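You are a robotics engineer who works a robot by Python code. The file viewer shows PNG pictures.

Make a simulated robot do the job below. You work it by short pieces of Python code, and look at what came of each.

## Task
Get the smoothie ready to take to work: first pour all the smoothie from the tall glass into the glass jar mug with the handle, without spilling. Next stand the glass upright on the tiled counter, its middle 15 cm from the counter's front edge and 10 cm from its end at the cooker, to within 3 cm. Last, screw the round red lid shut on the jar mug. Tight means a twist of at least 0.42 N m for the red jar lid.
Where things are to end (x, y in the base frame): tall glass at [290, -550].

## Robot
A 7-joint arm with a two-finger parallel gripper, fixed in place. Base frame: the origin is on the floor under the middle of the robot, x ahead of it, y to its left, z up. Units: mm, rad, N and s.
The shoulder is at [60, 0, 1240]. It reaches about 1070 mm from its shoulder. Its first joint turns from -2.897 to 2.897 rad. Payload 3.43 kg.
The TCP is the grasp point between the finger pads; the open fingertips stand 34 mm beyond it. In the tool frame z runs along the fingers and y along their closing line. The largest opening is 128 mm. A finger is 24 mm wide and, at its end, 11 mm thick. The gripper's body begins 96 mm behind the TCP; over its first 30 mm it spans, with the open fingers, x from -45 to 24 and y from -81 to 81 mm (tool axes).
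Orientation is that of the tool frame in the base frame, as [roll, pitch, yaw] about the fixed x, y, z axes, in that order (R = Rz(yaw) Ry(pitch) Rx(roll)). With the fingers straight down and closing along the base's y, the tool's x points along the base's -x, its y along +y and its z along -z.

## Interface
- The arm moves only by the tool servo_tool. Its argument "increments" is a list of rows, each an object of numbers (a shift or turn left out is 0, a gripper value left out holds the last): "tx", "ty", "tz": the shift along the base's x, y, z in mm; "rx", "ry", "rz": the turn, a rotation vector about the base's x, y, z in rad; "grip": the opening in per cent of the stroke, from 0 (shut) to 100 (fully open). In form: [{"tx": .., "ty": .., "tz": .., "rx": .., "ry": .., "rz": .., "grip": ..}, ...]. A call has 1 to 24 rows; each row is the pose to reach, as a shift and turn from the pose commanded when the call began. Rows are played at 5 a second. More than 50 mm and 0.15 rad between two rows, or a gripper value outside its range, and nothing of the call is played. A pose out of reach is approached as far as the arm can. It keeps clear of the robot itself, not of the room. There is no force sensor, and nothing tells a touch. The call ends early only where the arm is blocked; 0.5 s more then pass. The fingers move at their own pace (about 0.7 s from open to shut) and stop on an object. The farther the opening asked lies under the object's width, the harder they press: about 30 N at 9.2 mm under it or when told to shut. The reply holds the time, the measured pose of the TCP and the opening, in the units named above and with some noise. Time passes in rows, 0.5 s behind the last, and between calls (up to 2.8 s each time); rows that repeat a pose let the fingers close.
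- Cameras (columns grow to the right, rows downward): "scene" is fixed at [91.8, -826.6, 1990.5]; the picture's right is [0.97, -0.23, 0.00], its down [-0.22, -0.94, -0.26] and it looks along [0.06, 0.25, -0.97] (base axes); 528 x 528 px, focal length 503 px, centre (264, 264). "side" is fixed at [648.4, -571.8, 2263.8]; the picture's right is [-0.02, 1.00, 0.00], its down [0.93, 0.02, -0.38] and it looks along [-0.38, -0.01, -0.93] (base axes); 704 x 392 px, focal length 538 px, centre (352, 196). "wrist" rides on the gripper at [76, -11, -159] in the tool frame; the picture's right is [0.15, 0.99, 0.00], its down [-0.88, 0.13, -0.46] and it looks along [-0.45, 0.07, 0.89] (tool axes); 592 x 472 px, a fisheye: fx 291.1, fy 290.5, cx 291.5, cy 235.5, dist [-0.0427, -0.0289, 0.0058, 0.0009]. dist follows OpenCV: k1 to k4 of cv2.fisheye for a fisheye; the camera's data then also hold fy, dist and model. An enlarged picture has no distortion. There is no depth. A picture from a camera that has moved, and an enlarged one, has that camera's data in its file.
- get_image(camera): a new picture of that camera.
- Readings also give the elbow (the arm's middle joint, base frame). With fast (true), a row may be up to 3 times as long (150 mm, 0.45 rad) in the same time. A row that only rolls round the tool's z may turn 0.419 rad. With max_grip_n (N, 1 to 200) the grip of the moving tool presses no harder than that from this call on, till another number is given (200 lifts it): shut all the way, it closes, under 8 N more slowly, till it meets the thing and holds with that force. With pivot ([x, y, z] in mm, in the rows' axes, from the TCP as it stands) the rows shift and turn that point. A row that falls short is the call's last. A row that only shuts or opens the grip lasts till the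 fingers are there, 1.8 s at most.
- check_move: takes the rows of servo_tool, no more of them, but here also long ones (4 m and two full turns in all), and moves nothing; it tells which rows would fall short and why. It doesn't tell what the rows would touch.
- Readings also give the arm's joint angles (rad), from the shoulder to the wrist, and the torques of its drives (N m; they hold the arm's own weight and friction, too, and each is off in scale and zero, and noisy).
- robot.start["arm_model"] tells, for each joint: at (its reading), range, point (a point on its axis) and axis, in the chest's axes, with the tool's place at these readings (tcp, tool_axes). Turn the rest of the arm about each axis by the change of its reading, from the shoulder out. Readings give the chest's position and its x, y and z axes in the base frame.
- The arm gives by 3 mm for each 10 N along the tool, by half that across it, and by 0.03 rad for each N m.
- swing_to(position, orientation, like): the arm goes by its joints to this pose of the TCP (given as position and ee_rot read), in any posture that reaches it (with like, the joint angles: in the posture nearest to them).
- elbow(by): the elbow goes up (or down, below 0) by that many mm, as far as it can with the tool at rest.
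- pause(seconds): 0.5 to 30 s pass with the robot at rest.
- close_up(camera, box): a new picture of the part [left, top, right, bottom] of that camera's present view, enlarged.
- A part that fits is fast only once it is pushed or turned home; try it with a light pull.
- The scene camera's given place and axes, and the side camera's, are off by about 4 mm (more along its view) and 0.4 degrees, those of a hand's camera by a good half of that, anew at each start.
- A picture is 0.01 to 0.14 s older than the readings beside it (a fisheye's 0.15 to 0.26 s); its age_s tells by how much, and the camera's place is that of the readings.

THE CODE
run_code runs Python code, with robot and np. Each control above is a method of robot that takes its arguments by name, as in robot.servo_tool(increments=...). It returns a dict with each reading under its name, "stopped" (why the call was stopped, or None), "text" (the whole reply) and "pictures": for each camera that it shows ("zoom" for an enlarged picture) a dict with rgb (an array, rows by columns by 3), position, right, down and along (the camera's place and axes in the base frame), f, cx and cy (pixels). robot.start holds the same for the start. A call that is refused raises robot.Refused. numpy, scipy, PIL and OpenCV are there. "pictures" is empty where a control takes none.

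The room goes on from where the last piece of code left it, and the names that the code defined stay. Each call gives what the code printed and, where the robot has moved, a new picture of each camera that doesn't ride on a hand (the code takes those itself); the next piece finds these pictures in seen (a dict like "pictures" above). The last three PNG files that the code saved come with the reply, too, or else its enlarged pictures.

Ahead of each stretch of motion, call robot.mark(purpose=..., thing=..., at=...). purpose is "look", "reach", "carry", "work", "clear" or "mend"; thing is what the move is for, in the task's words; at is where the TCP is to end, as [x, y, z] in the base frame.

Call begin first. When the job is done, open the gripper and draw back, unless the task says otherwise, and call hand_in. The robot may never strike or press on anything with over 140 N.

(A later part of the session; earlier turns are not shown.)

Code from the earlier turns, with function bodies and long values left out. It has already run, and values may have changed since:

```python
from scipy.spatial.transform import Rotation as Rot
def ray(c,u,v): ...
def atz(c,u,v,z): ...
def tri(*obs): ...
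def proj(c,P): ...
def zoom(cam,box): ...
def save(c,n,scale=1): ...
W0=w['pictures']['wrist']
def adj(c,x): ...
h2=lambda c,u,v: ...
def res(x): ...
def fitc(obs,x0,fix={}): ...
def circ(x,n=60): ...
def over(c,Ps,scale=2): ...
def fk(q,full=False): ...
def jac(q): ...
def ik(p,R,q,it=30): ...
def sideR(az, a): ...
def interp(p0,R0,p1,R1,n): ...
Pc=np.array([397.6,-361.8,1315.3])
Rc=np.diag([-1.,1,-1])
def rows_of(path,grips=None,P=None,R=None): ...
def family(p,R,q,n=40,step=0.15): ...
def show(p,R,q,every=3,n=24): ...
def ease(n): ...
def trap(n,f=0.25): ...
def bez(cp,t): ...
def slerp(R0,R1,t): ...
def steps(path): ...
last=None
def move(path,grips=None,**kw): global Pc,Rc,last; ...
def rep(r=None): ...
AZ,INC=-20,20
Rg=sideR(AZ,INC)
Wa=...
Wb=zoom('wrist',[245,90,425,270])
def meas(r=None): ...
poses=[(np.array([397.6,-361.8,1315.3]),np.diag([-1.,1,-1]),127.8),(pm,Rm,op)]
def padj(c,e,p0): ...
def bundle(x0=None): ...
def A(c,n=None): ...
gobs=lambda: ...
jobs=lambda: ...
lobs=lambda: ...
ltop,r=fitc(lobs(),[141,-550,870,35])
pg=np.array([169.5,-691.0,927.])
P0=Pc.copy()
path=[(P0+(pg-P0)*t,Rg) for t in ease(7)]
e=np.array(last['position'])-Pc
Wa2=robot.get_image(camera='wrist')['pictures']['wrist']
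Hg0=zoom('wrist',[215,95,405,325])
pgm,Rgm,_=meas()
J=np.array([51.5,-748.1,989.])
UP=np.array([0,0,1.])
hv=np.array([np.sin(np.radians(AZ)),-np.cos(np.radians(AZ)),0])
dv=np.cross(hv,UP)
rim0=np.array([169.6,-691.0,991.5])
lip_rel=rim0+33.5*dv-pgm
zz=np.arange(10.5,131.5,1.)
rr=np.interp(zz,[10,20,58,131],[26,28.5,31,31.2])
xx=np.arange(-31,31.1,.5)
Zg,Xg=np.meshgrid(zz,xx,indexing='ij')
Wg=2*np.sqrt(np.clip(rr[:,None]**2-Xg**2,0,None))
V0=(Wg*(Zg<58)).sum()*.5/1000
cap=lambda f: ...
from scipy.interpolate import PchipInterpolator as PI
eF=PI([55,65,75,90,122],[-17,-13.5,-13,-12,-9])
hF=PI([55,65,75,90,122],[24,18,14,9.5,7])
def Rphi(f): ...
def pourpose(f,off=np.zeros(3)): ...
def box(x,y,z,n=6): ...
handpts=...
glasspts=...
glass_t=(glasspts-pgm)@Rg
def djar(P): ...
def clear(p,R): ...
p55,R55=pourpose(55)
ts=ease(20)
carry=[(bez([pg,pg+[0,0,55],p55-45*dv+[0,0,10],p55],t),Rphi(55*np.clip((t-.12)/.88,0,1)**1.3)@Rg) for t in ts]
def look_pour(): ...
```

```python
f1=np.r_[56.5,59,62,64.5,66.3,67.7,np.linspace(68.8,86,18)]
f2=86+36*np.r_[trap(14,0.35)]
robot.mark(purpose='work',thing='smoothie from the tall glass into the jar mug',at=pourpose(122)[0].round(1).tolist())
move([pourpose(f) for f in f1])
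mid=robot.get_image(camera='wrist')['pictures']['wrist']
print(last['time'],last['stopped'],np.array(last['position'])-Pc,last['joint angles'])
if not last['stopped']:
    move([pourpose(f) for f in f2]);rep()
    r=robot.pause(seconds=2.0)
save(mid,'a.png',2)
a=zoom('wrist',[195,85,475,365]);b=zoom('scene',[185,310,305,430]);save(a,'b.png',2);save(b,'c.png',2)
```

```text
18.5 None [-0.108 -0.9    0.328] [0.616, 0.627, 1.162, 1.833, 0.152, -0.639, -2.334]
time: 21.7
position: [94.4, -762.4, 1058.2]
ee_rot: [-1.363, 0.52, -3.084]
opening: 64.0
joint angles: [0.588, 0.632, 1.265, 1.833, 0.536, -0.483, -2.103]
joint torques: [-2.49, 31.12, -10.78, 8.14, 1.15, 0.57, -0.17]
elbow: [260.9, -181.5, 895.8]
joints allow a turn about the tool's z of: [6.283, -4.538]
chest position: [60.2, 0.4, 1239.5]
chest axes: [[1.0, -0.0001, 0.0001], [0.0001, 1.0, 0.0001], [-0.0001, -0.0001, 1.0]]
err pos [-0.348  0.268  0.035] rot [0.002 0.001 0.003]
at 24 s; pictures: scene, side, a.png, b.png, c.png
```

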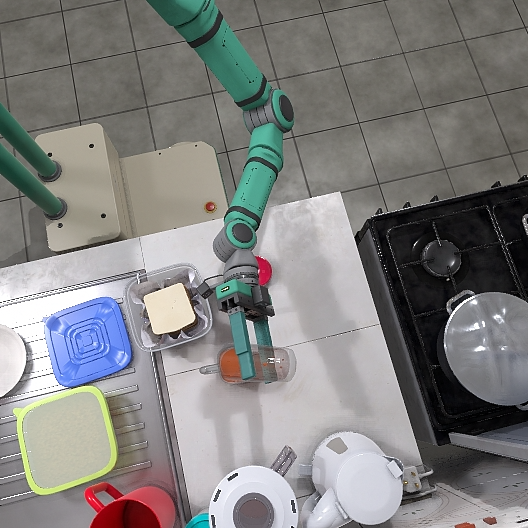

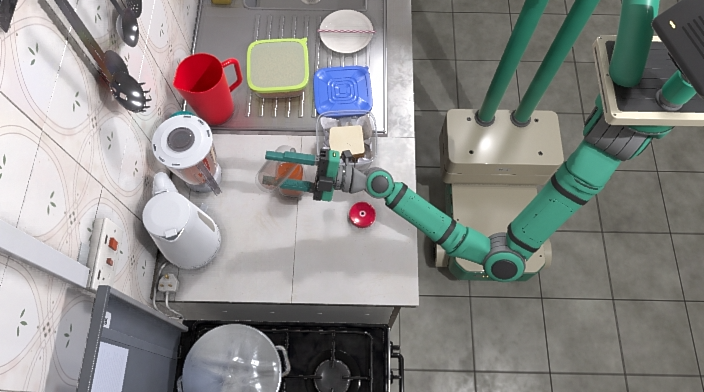

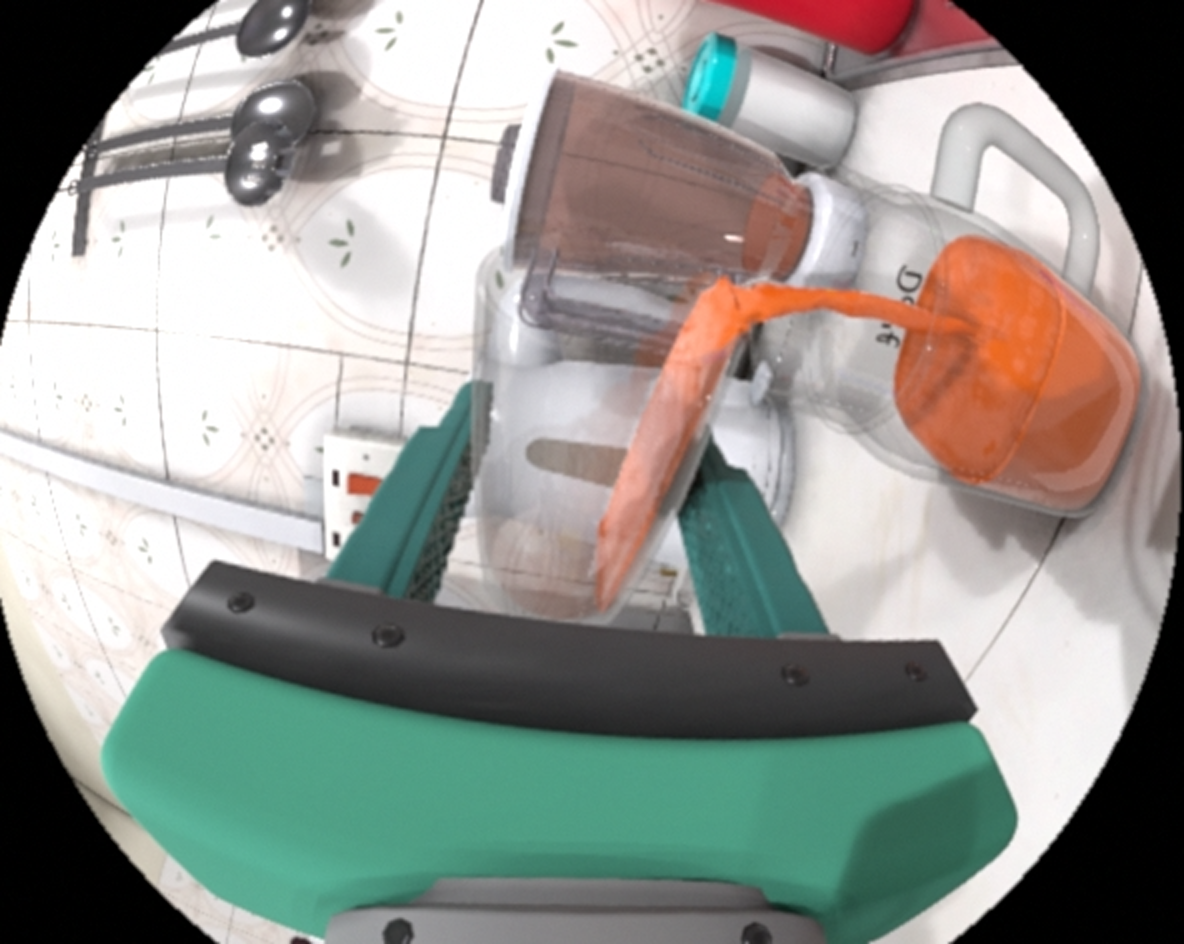

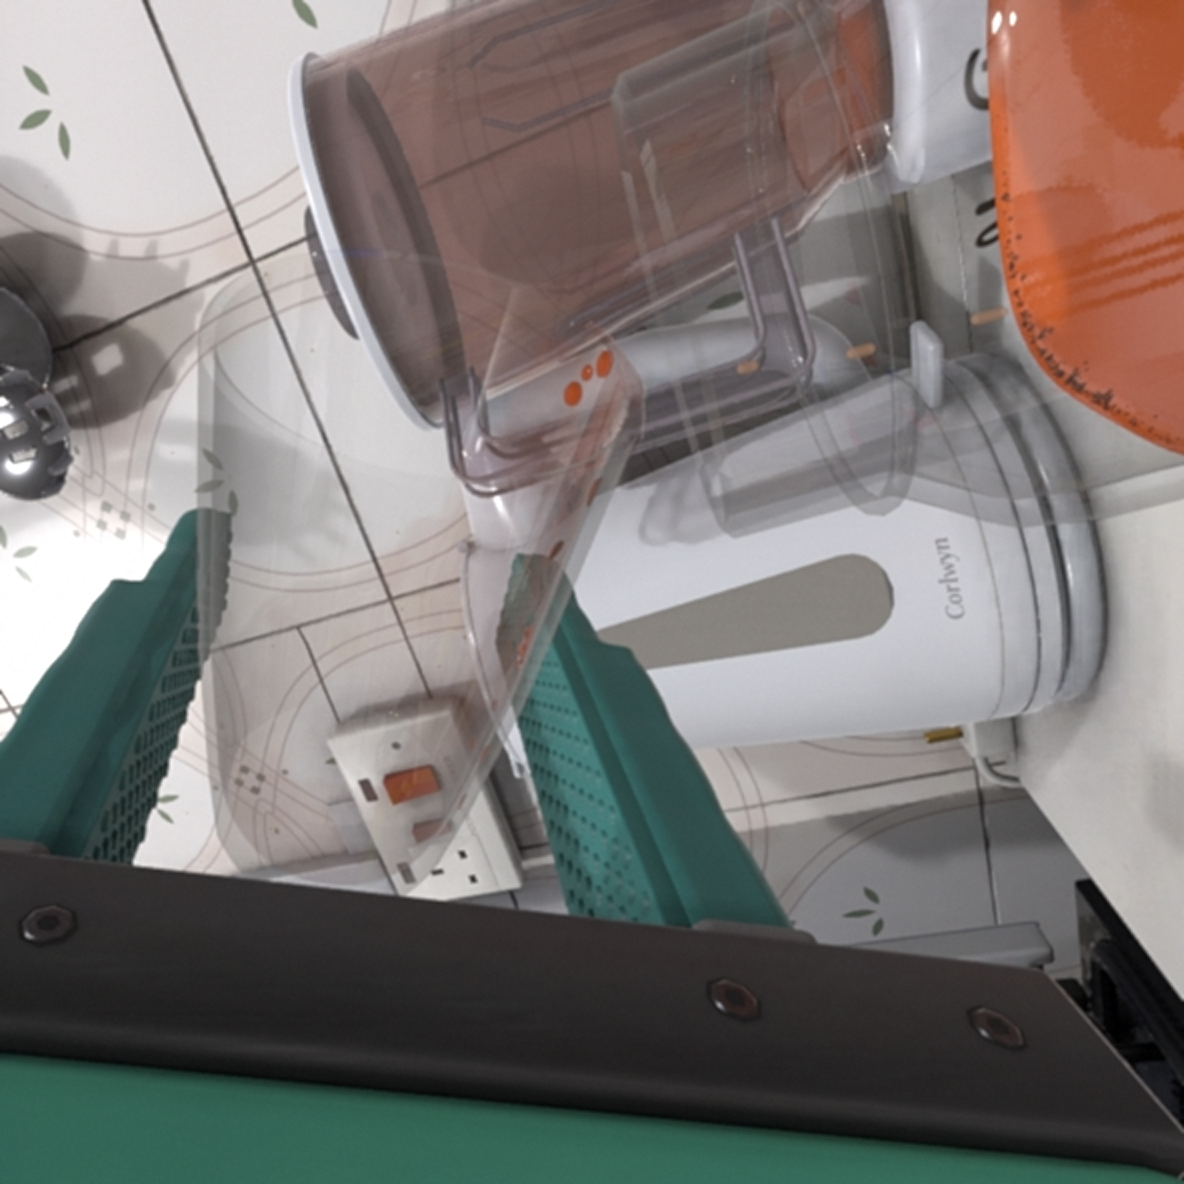

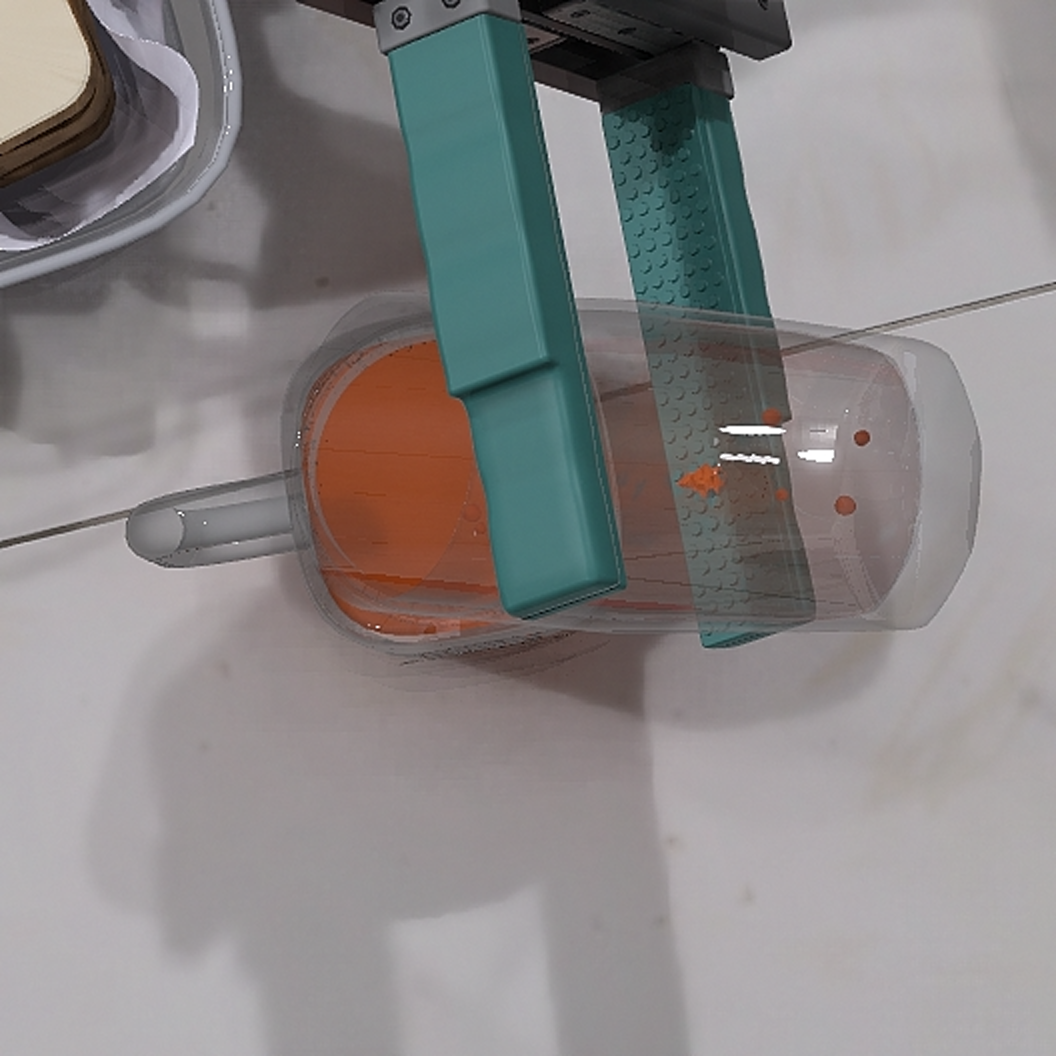

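```python
r=robot.pause(seconds=3.0);print(r['time'])
a=zoom('wrist',[275,95,495,315]);b=zoom('scene',[185,310,305,430]);save(a,'b.png',2);save(b,'c.png',2)
```

```text
27.1
at 27 s; pictures: scene, side, b.png, c.png
```

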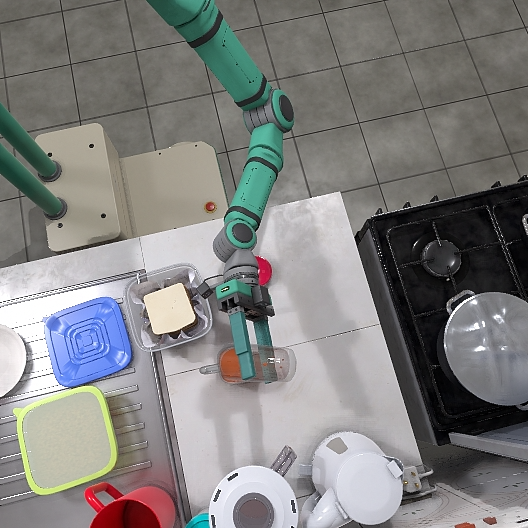

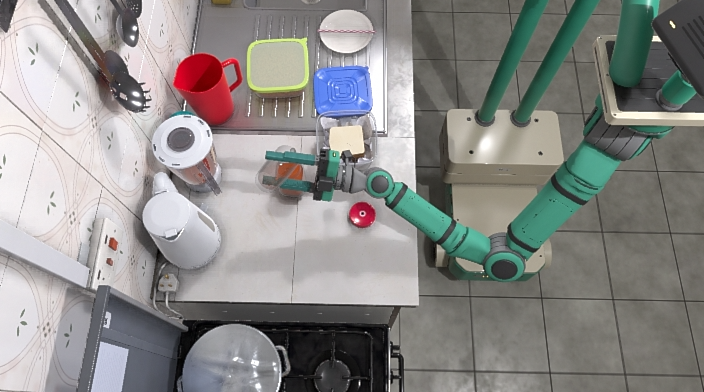

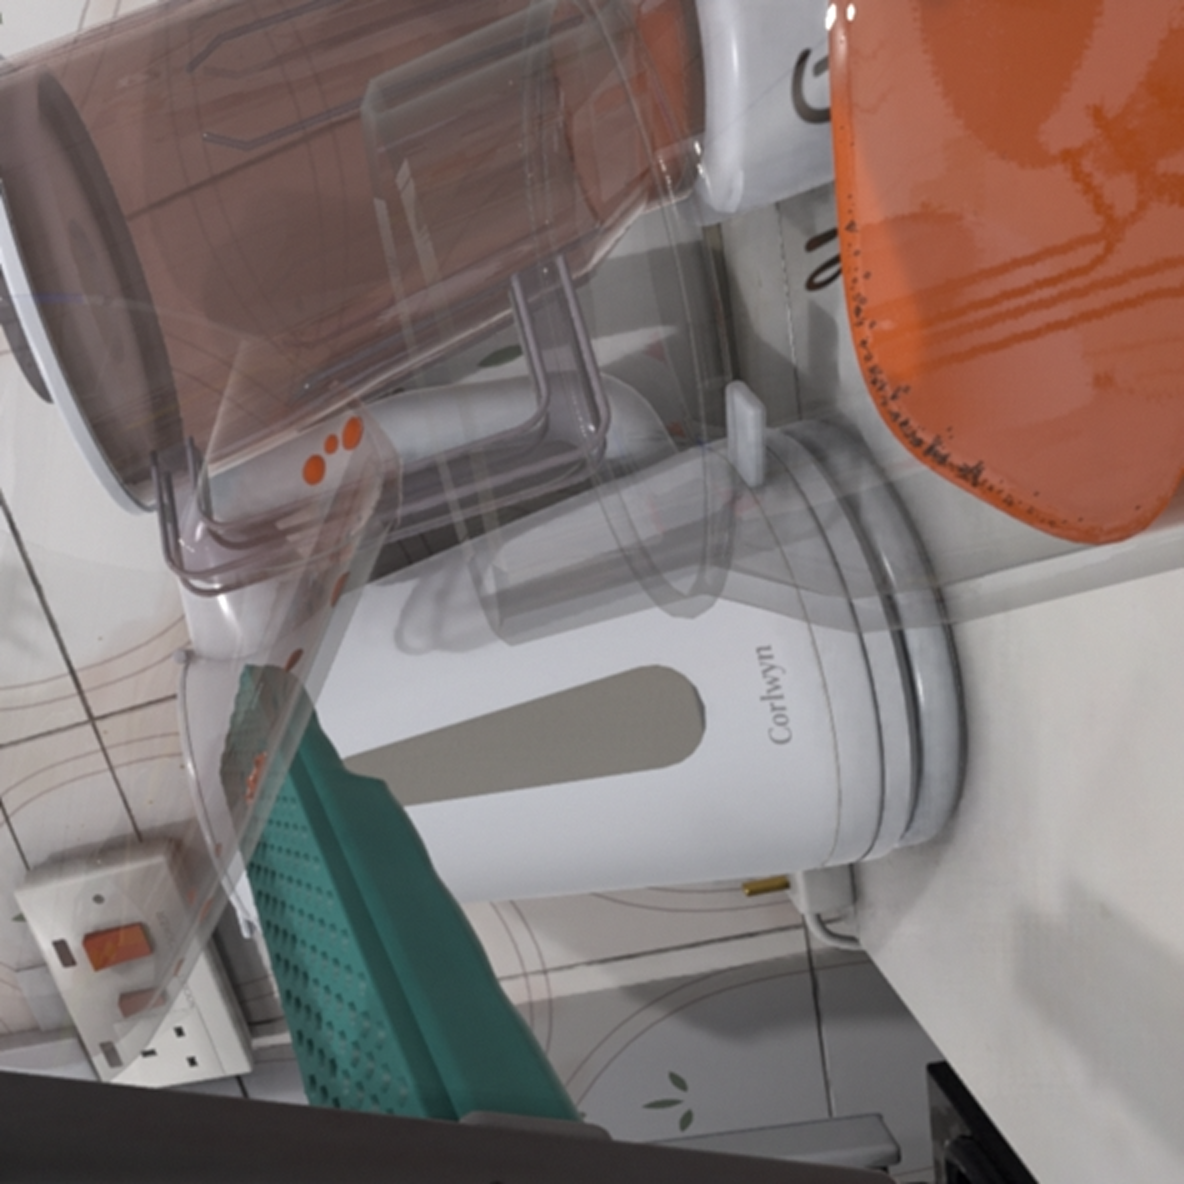

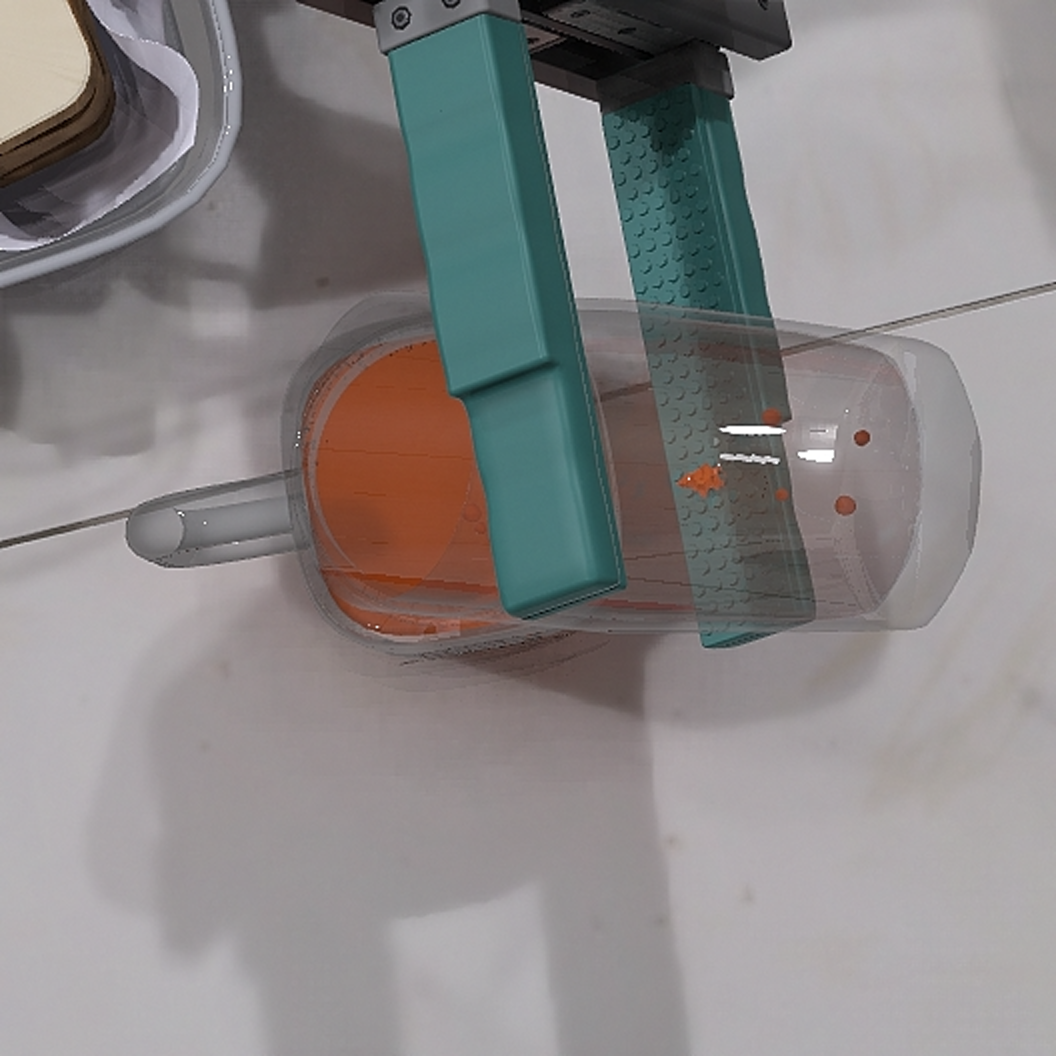

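```python
Hg1=zoom('wrist',[215,95,405,325]);Hg1['n']='wrist'
rim_t=(circ([rim0[0],rim0[1],991.5,33.5],40)-pgm)@Rgm
def toolcam(c,r=None):
    pm,Rm,_=meas(r);return pm,Rm
pm,Rm,_=meas(r)
save(over(A(Hg1),[pm+rim_t@Rm.T]),'a.png');save(over(A(Hg0),[pgm+rim_t@Rgm.T]),'b.png')
pset=np.array([287,-550,926.8])
qn=np.array(r['joint angles'])
for az in (-20,-35):
    Rs=sideR(az,20);q=qn.copy()
    for p,R in interp(Pc,Rc,pset,Rs,15): q=ik(p,R,q)
    print(az);show(pset,Rs,q,3,12)
def downR(head):
    h=np.radians(head);x=np.array([np.cos(h),np.sin(h),0]);z=np.array([0,0,-1.]);return np.stack([x,np.cross(z,x),z],1)
plid=np.array([139.2,-549.9,896.5])
for p,R in interp(pset,Rs,plid,downR(-145),15): q=ik(p,R,q)
print('lid');show(plid,downR(-145),q,3,15)
pj=np.array([51.5,-748.1,1012])
for p,R in interp(plid,downR(-145),pj,downR(-135),15): q=ik(p,R,q)
print('jar');show(pj,downR(-135),q,3,15)
```

```text
-20
[ 0.709  0.173  0.121  2.027 -1.019 -1.41  -2.336] [144. -78. 819.] True
[ 0.414  0.189  0.453  2.027 -1.045 -1.358 -2.368] [160. -63. 820.] True
[ 0.129  0.232  0.787  2.027 -1.076 -1.287 -2.409] [183. -45. 824.] True
[-0.121  0.329  1.115  2.027 -1.122 -1.17  -2.472] [221. -17. 835.] True
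[-0.27   0.52   1.401  2.027 -1.187 -0.967 -2.574] [284.  21. 866.] True
[-0.297  0.772  1.613  2.027 -1.243 -0.703 -2.706] [361.  50. 928.] True
[-0.256  1.029  1.781  2.027 -1.246 -0.43  -2.877] [ 426.   55. 1009.] True
[-0.196  1.222  1.905  2.027 -1.106 -0.223 -3.144] [ 464.   41. 1079.] False
[-0.161  1.309  1.964  2.027 -0.837 -0.137 -3.471] [ 476.   30. 1113.] False
-35
[ 0.513  0.304  0.321  1.859 -1.246 -1.546 -2.199] [199. -93. 837.] True
[ 0.247  0.35   0.657  1.859 -1.312 -1.443 -2.23 ] [228. -68. 843.] True
[ 0.015  0.447  0.985  1.859 -1.4   -1.299 -2.262] [268. -37. 858.] True
[-0.14   0.616  1.281  1.859 -1.525 -1.093 -2.286] [324.  -2. 892.] True
[-0.198  0.838  1.519  1.859 -1.693 -0.844 -2.274] [386.  24. 951.] True
[-0.186  1.059  1.705  1.859 -1.918 -0.604 -2.188] [ 437.   30. 1023.] True
[-0.148  1.232  1.842  1.858 -2.207 -0.43  -2.001] [ 468.   21. 1085.] True
[-0.109  1.345  1.934  1.858 -2.529 -0.337 -1.746] [ 482.    8. 1129.] True
[-0.075  1.425  2.003  1.858 -2.859 -0.295 -1.464] [ 489.   -5. 1160.] True
lid
[ 1.056  0.609  0.498  1.838 -0.393 -2.348 -2.369] [ 180. -251.  904.] False
[ 0.872  0.691  0.767  1.838 -0.617 -2.273 -2.551] [ 231. -247.  924.] False
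[ 0.72   0.821  1.024  1.838 -0.842 -2.15  -2.723] [ 287. -245.  959.] False
[ 0.616  1.002  1.263  1.838 -1.057 -1.97  -2.868] [ 342. -247. 1016.] True
[ 0.567  1.222  1.484  1.838 -1.253 -1.741 -2.973] [ 384. -254. 1095.] True
[ 0.571  1.459  1.693  1.838 -1.43  -1.483 -3.033] [ 401. -267. 1187.] False
[ 0.625  1.692  1.904  1.838 -1.603 -1.218 -3.048] [ 389. -284. 1279.] False
[ 0.726  1.897  2.129  1.838 -1.788 -0.967 -3.012] [ 350. -303. 1359.] False
[ 0.864  2.057  2.364  1.838 -2.    -0.751 -2.917] [ 297. -321. 1418.] True
[ 1.019  2.161  2.593  1.838 -2.25  -0.591 -2.758] [ 241. -335. 1453.] False
[ 1.168  2.219  2.797  1.837 -2.531 -0.489 -2.546] [ 192. -345. 1472.] False
jar
[ 1.508  1.109  0.157  1.061 -0.168 -2.159 -2.457] [  79. -406. 1082.] False
[ 1.382  1.144  0.431  1.062 -0.461 -2.118 -2.608] [ 121. -407. 1094.] False
[ 1.267  1.212  0.708  1.062 -0.749 -2.037 -2.741] [ 160. -406. 1116.] False
[ 1.173  1.313  0.987  1.062 -1.032 -1.919 -2.845] [ 194. -406. 1151.] True
[ 1.109  1.444  1.267  1.062 -1.307 -1.77  -2.91 ] [ 218. -404. 1197.] True
[ 1.085  1.592  1.546  1.061 -1.577 -1.603 -2.932] [ 227. -403. 1250.] True
[ 1.102  1.742  1.826  1.061 -1.846 -1.436 -2.908] [ 219. -401. 1304.] True
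[ 1.16   1.876  2.109  1.061 -2.119 -1.287 -2.842] [ 196. -400. 1351.] True
[ 1.251  1.982  2.393  1.061 -2.396 -1.169 -2.739] [ 163. -398. 1386.] True
[ 1.367  2.054  2.677  1.061 -2.677 -1.088 -2.609] [ 124. -397. 1410.] False
[ 1.496  2.092  2.961  1.061 -2.961 -1.045 -2.464] [  82. -396. 1422.] False
at 27 s; pictures: a.png, b.png
```

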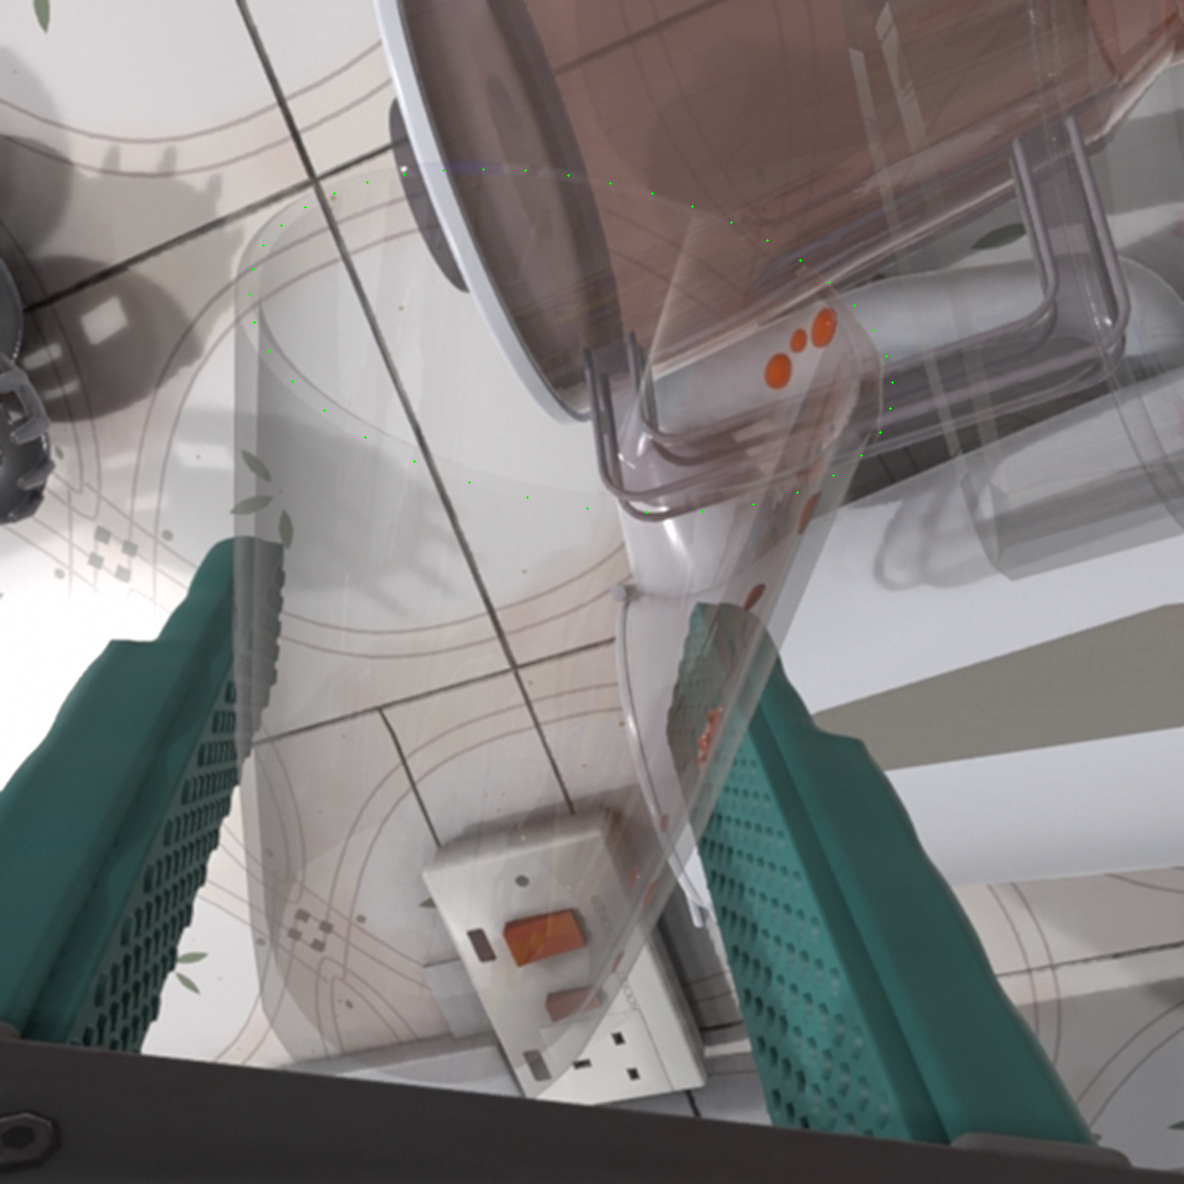

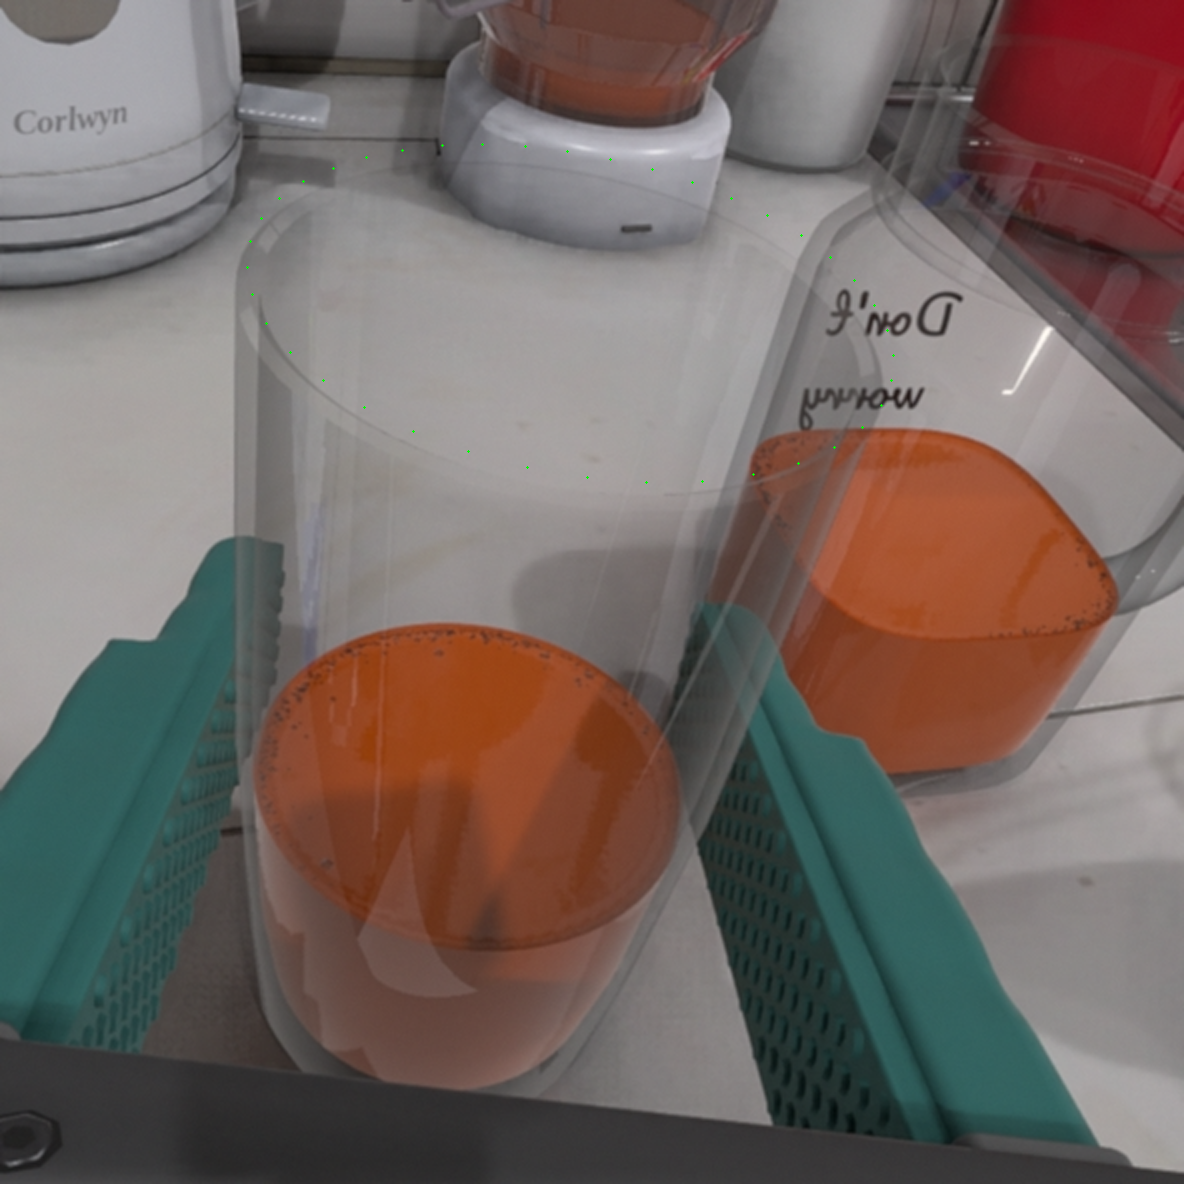

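```python
for c,(p_,R_) in ((W0,poses[0][:2]),(Wb,poses[1][:2]),(Wa,poses[1][:2]),(Hg0,(pgm,Rgm)),(Wa2,(pgm,Rgm)),(Hg1,(pm,Rm)),(a,(pm,Rm))):
    print((c['position']-p_)@R_,np.array(c['along'])@R_,np.array(c['right'])@R_)
Rs=sideR(-30,20)
back=[pourpose(f,UP*min(6,(122-f)*.2)) for f in (119,113,105.5,97.5,89.5,81.5,73.5,65.5)]
pb,Rb=back[-1]
tt=np.arange(1,21)/20;tt=1-(1-tt)**1.7
def Rcar(t):
    f=65.5*np.clip(1-t/0.66,0,1)**1.15
    return Rot.from_rotvec(UP*np.radians(-10)*t).as_matrix()@Rphi(f)@Rg
way=[(bez([pb,pb-45*dv+[10,10,5],[280,-620,1000],pset+[0,0,55],pset],t),Rcar(t)) for t in tt]
path=back+way
print(steps(path),np.abs(way[-1][1]-Rs).max());print([tuple(float(v) for v in clear(*c)[:3]) for c in path])
c=robot.check_move(increments=rows_of(path[1::2]));print(c['text'])
```

```text
[  77.3  -11.1 -158.9] [-0.449  0.066  0.891] [ 0.145  0.989 -0.   ]
[  77.549  -10.247 -159.055] [-0.45   0.066  0.891] [0.146 0.989 0.001]
[  77.549  -10.247 -159.055] [-0.45   0.066  0.891] [0.146 0.989 0.001]
[  75.74   -10.999 -160.161] [-0.451  0.067  0.89 ] [ 0.145  0.989 -0.001]
[  75.74   -10.999 -160.161] [-0.451  0.067  0.89 ] [ 0.145  0.989 -0.001]
[  77.908  -11.294 -159.57 ] [-0.449  0.066  0.891] [ 0.145  0.989 -0.   ]
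[  77.908  -11.294 -159.57 ] [-0.449  0.066  0.891] [ 0.145  0.989 -0.   ]
(np.float64(30.3), 0.165) 5.551115123125783e-17
[(7.6, 30.3, 136.6), (9.0, 29.8, 138.0), (11.0, 29.1, 140.0), (13.4, 28.1, 142.4), (15.4, 26.7, 144.1), (14.6, 24.7, 131.7), (14.1, 21.1, 116.5), (13.6, 17.0, 102.4), (29.0, 28.5, 95.6), (46.9, 42.4, 89.0), (68.1, 54.3, 82.9), (91.6, 69.4, 77.4), (111.5, 88.5, 72.4), (131.4, 109.2, 68.0), (150.0, 129.5, 63.9), (166.9, 148.1, 59.9), (181.6, 164.3, 55.8), (194.2, 177.6, 50.1), (204.3, 188.3, 43.7), (212.1, 196.7, 37.2), (217.9, 203.1, 30.7), (221.9, 207.7, 24.4), (224.5, 210.7, 18.3), (226.1, 212.6, 12.7), (226.9, 213.7, 7.7), (227.2, 214.2, 3.6), (227.3, 214.4, 0.6), (227.3, 214.5, -0.7)]
every row is in reach
at 27 s; pictures: scene, side
```

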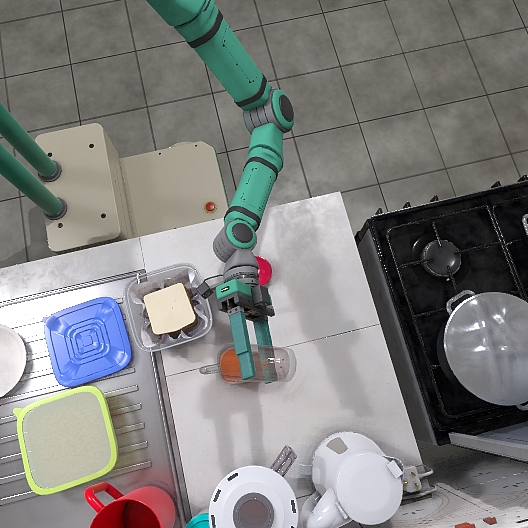

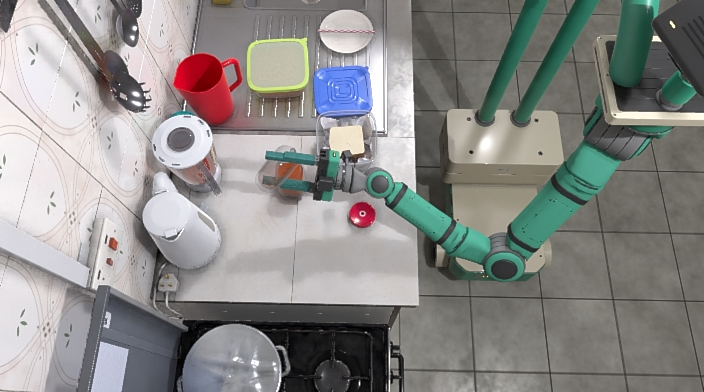

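```python
fs=[58,50.3,42.6,35,27.5,20.5,14,8.5,4.3,1.5,0.2,0,0,0,0,0]
u=np.arange(1,17)/16;tt=1-(1-u)**1.6
pab=pset+[0,0,14]
way=[(bez([pb,pb-35*dv+[8,8,4],[285,-600,995],pab+[0,0,30],pab],t),Rot.from_rotvec(UP*np.radians(-10)*t).as_matrix()@Rphi(f)@Rg) for t,f in zip(tt,fs)]
path=back+way
print(steps(path));print([tuple(float(v) for v in clear(*c)[:3]) for c in path])
assert steps(path)[1]<0.15 and 'every row is in reach' in robot.check_move(increments=rows_of(path))['text']
robot.mark(purpose='carry',thing='tall glass',at=pset.tolist())
move(path);rep()
if not last['stopped'] and np.linalg.norm(np.array(last['position'])-Pc)<3:
    move([(pset+[0,0,z],Rs) for z in (9,4.5,1.5,0)]);rep()
a=zoom('wrist',[215,95,405,325]);b=zoom('side',[330,225,410,285]);save(a,'a.png',2);save(b,'b.png',2)
```

```text
(np.float64(38.0), 0.14)
[(7.6, 30.3, 136.6), (9.0, 29.8, 138.0), (11.0, 29.1, 140.0), (13.4, 28.1, 142.4), (15.4, 26.7, 144.1), (14.6, 24.7, 131.7), (14.1, 21.1, 116.5), (13.6, 17.0, 102.4), (27.0, 27.9, 96.3), (46.0, 44.4, 88.6), (72.6, 59.9, 80.3), (103.4, 83.4, 72.0), (130.4, 110.0, 64.3), (155.3, 135.6, 57.4), (176.4, 157.9, 51.5), (193.3, 176.0, 46.2), (205.9, 189.9, 41.2), (214.9, 199.8, 36.2), (220.9, 206.5, 31.1), (224.5, 210.6, 26.0), (226.3, 212.8, 21.4), (227.1, 213.9, 17.6), (227.4, 214.4, 14.7), (227.4, 214.5, 13.3)]
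time: 32.4
position: [287.0, -549.2, 940.4]
ee_rot: [3.137, -1.222, -2.09]
opening: 64.0
joint angles: [-0.096, 0.489, 1.14, 1.939, -1.356, -1.18, -2.386]
joint torques: [-1.91, 26.45, -8.71, 7.67, -1.53, 0.98, -0.17]
elbow: [281.5, -15.3, 867.3]
joints allow a turn about the tool's z of: [5.411, -0.524]
chest position: [60.2, 0.4, 1239.5]
chest axes: [[1.0, -0.0001, 0.0001], [0.0001, 1.0, 0.0001], [-0.0001, -0.0001, 1.0]]
err pos [ 0.   0.8 -0.4] rot [0.001 0.001 0.   ]
time: 33.4
position: [286.0, -549.5, 927.1]
ee_rot: [3.138, -1.224, -2.09]
opening: 64.0
joint angles: [-0.108, 0.466, 1.148, 1.923, -1.354, -1.18, -2.351]
joint torques: [-2.41, 24.05, -8.34, 6.98, -1.3, 0.4, -0.18]
elbow: [270.8, -15.0, 861.2]
joints allow a turn about the tool's z of: [5.411, -0.698]
chest position: [60.2, 0.5, 1239.5]
chest axes: [[1.0, -0.0001, 0.0001], [0.0001, 1.0, 0.0], [-0.0001, 0.0, 1.0]]
err pos [-1.   0.5  0.3] rot [-0.001  0.002  0.001]
at 34 s; pictures: scene, side, a.png, b.png
```

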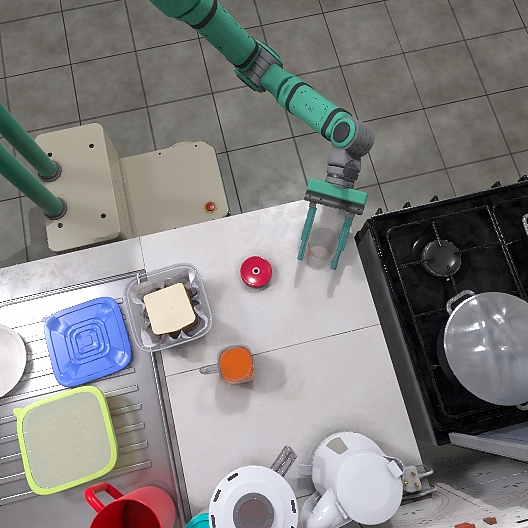

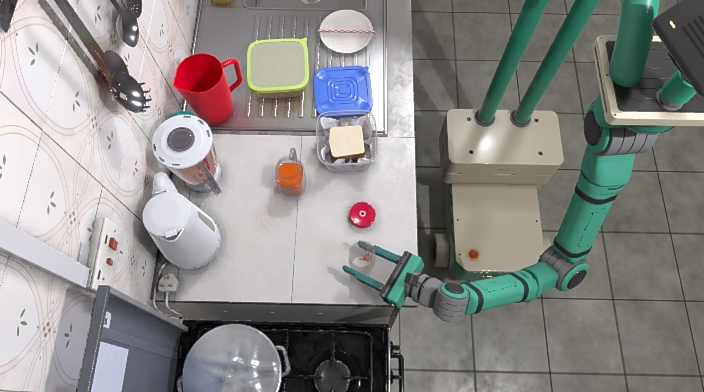

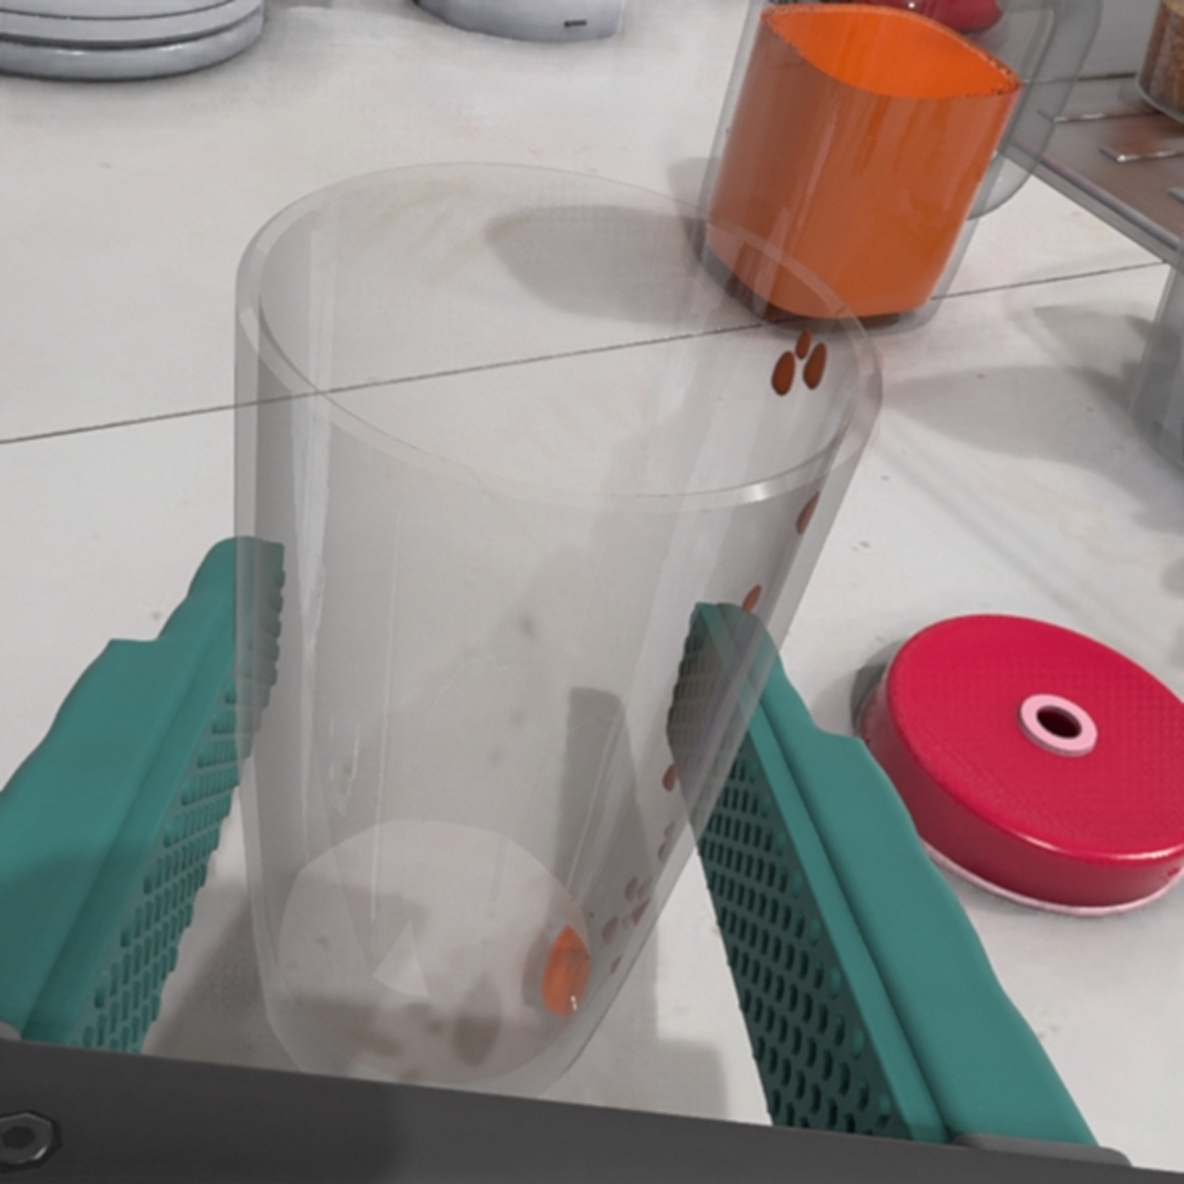

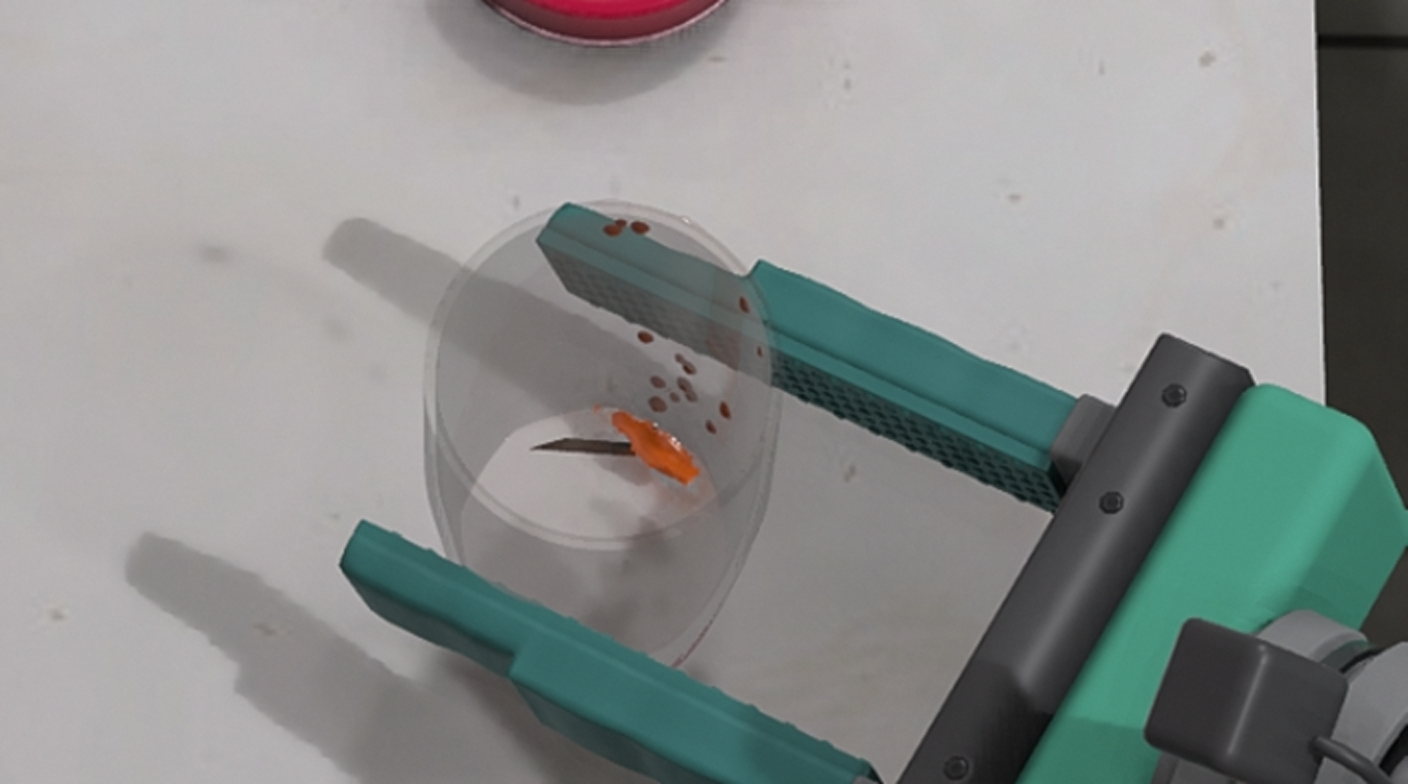

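```python
Lw=zoom('wrist',[345,190,445,290]);Lw['n']='wrist'
save(over(A(Lw),[circ(ltop),circ([ltop[0],ltop[1],860.5,36.8])]),'a.png')
def handp(op):
    o=op/2
    return np.vstack([box((-12,12),(o,o+17),(-96,0)),box((-12,12),(-o-17,-o),(-96,0)),box((-12,12),(o,o+12),(0,34)),box((-12,12),(-o-12,-o),(0,34)),box((-45,24),(-81,81),(-150,-96),10),box((55,105),(-35,15),(-195,-140)),box((-50,50),(-50,50),(-300,-150))])
def dcyl(P,c,rad,top):
    r=np.hypot(P[:,0]-c[0],P[:,1]-c[1]);return float(np.hypot(np.clip(r-rad,0,None),np.clip(P[:,2]-top,0,None)).min().round(1))
GP=np.array([286,-550.5])
Rl=downR(-148);plid=np.array([139.2,-549.9,896.5]);pl_ab=plid+[0,0,48]
hs=np.array([np.sin(np.radians(-30)),-np.cos(np.radians(-30)),0])
ts=trap(20,0.22)
path=[(bez([pset,pset-95*hs+[0,0,55],[235,-440,1060],pl_ab+[0,10,85],pl_ab],t),slerp(Rs,Rl,np.clip((t-.1)/.85,0,1))) for t in ts]
print(steps(path))
print([(dcyl(p+handp(100)@R.T,GP,34,992),dcyl(p+handp(100)@R.T,plid,37,878)) for p,R in path])
print(robot.check_move(increments=rows_of(path+[(plid,Rl)]))['text'])
```

```text
(np.float64(19.9), 0.098)
[(15.4, 52.8), (15.9, 59.2), (14.2, 69.3), (9.2, 81.9), (0.6, 95.2), (0.0, 106.0), (0.0, 114.0), (0.0, 119.2), (0.0, 121.5), (0.0, 120.6), (0.0, 117.4), (11.2, 112.0), (25.7, 104.3), (38.0, 94.6), (51.6, 82.5), (64.3, 68.6), (73.5, 54.6), (72.9, 43.8), (68.0, 37.2), (66.3, 35.0)]
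every row is in reach
at 34 s; pictures: scene, side, a.png
```

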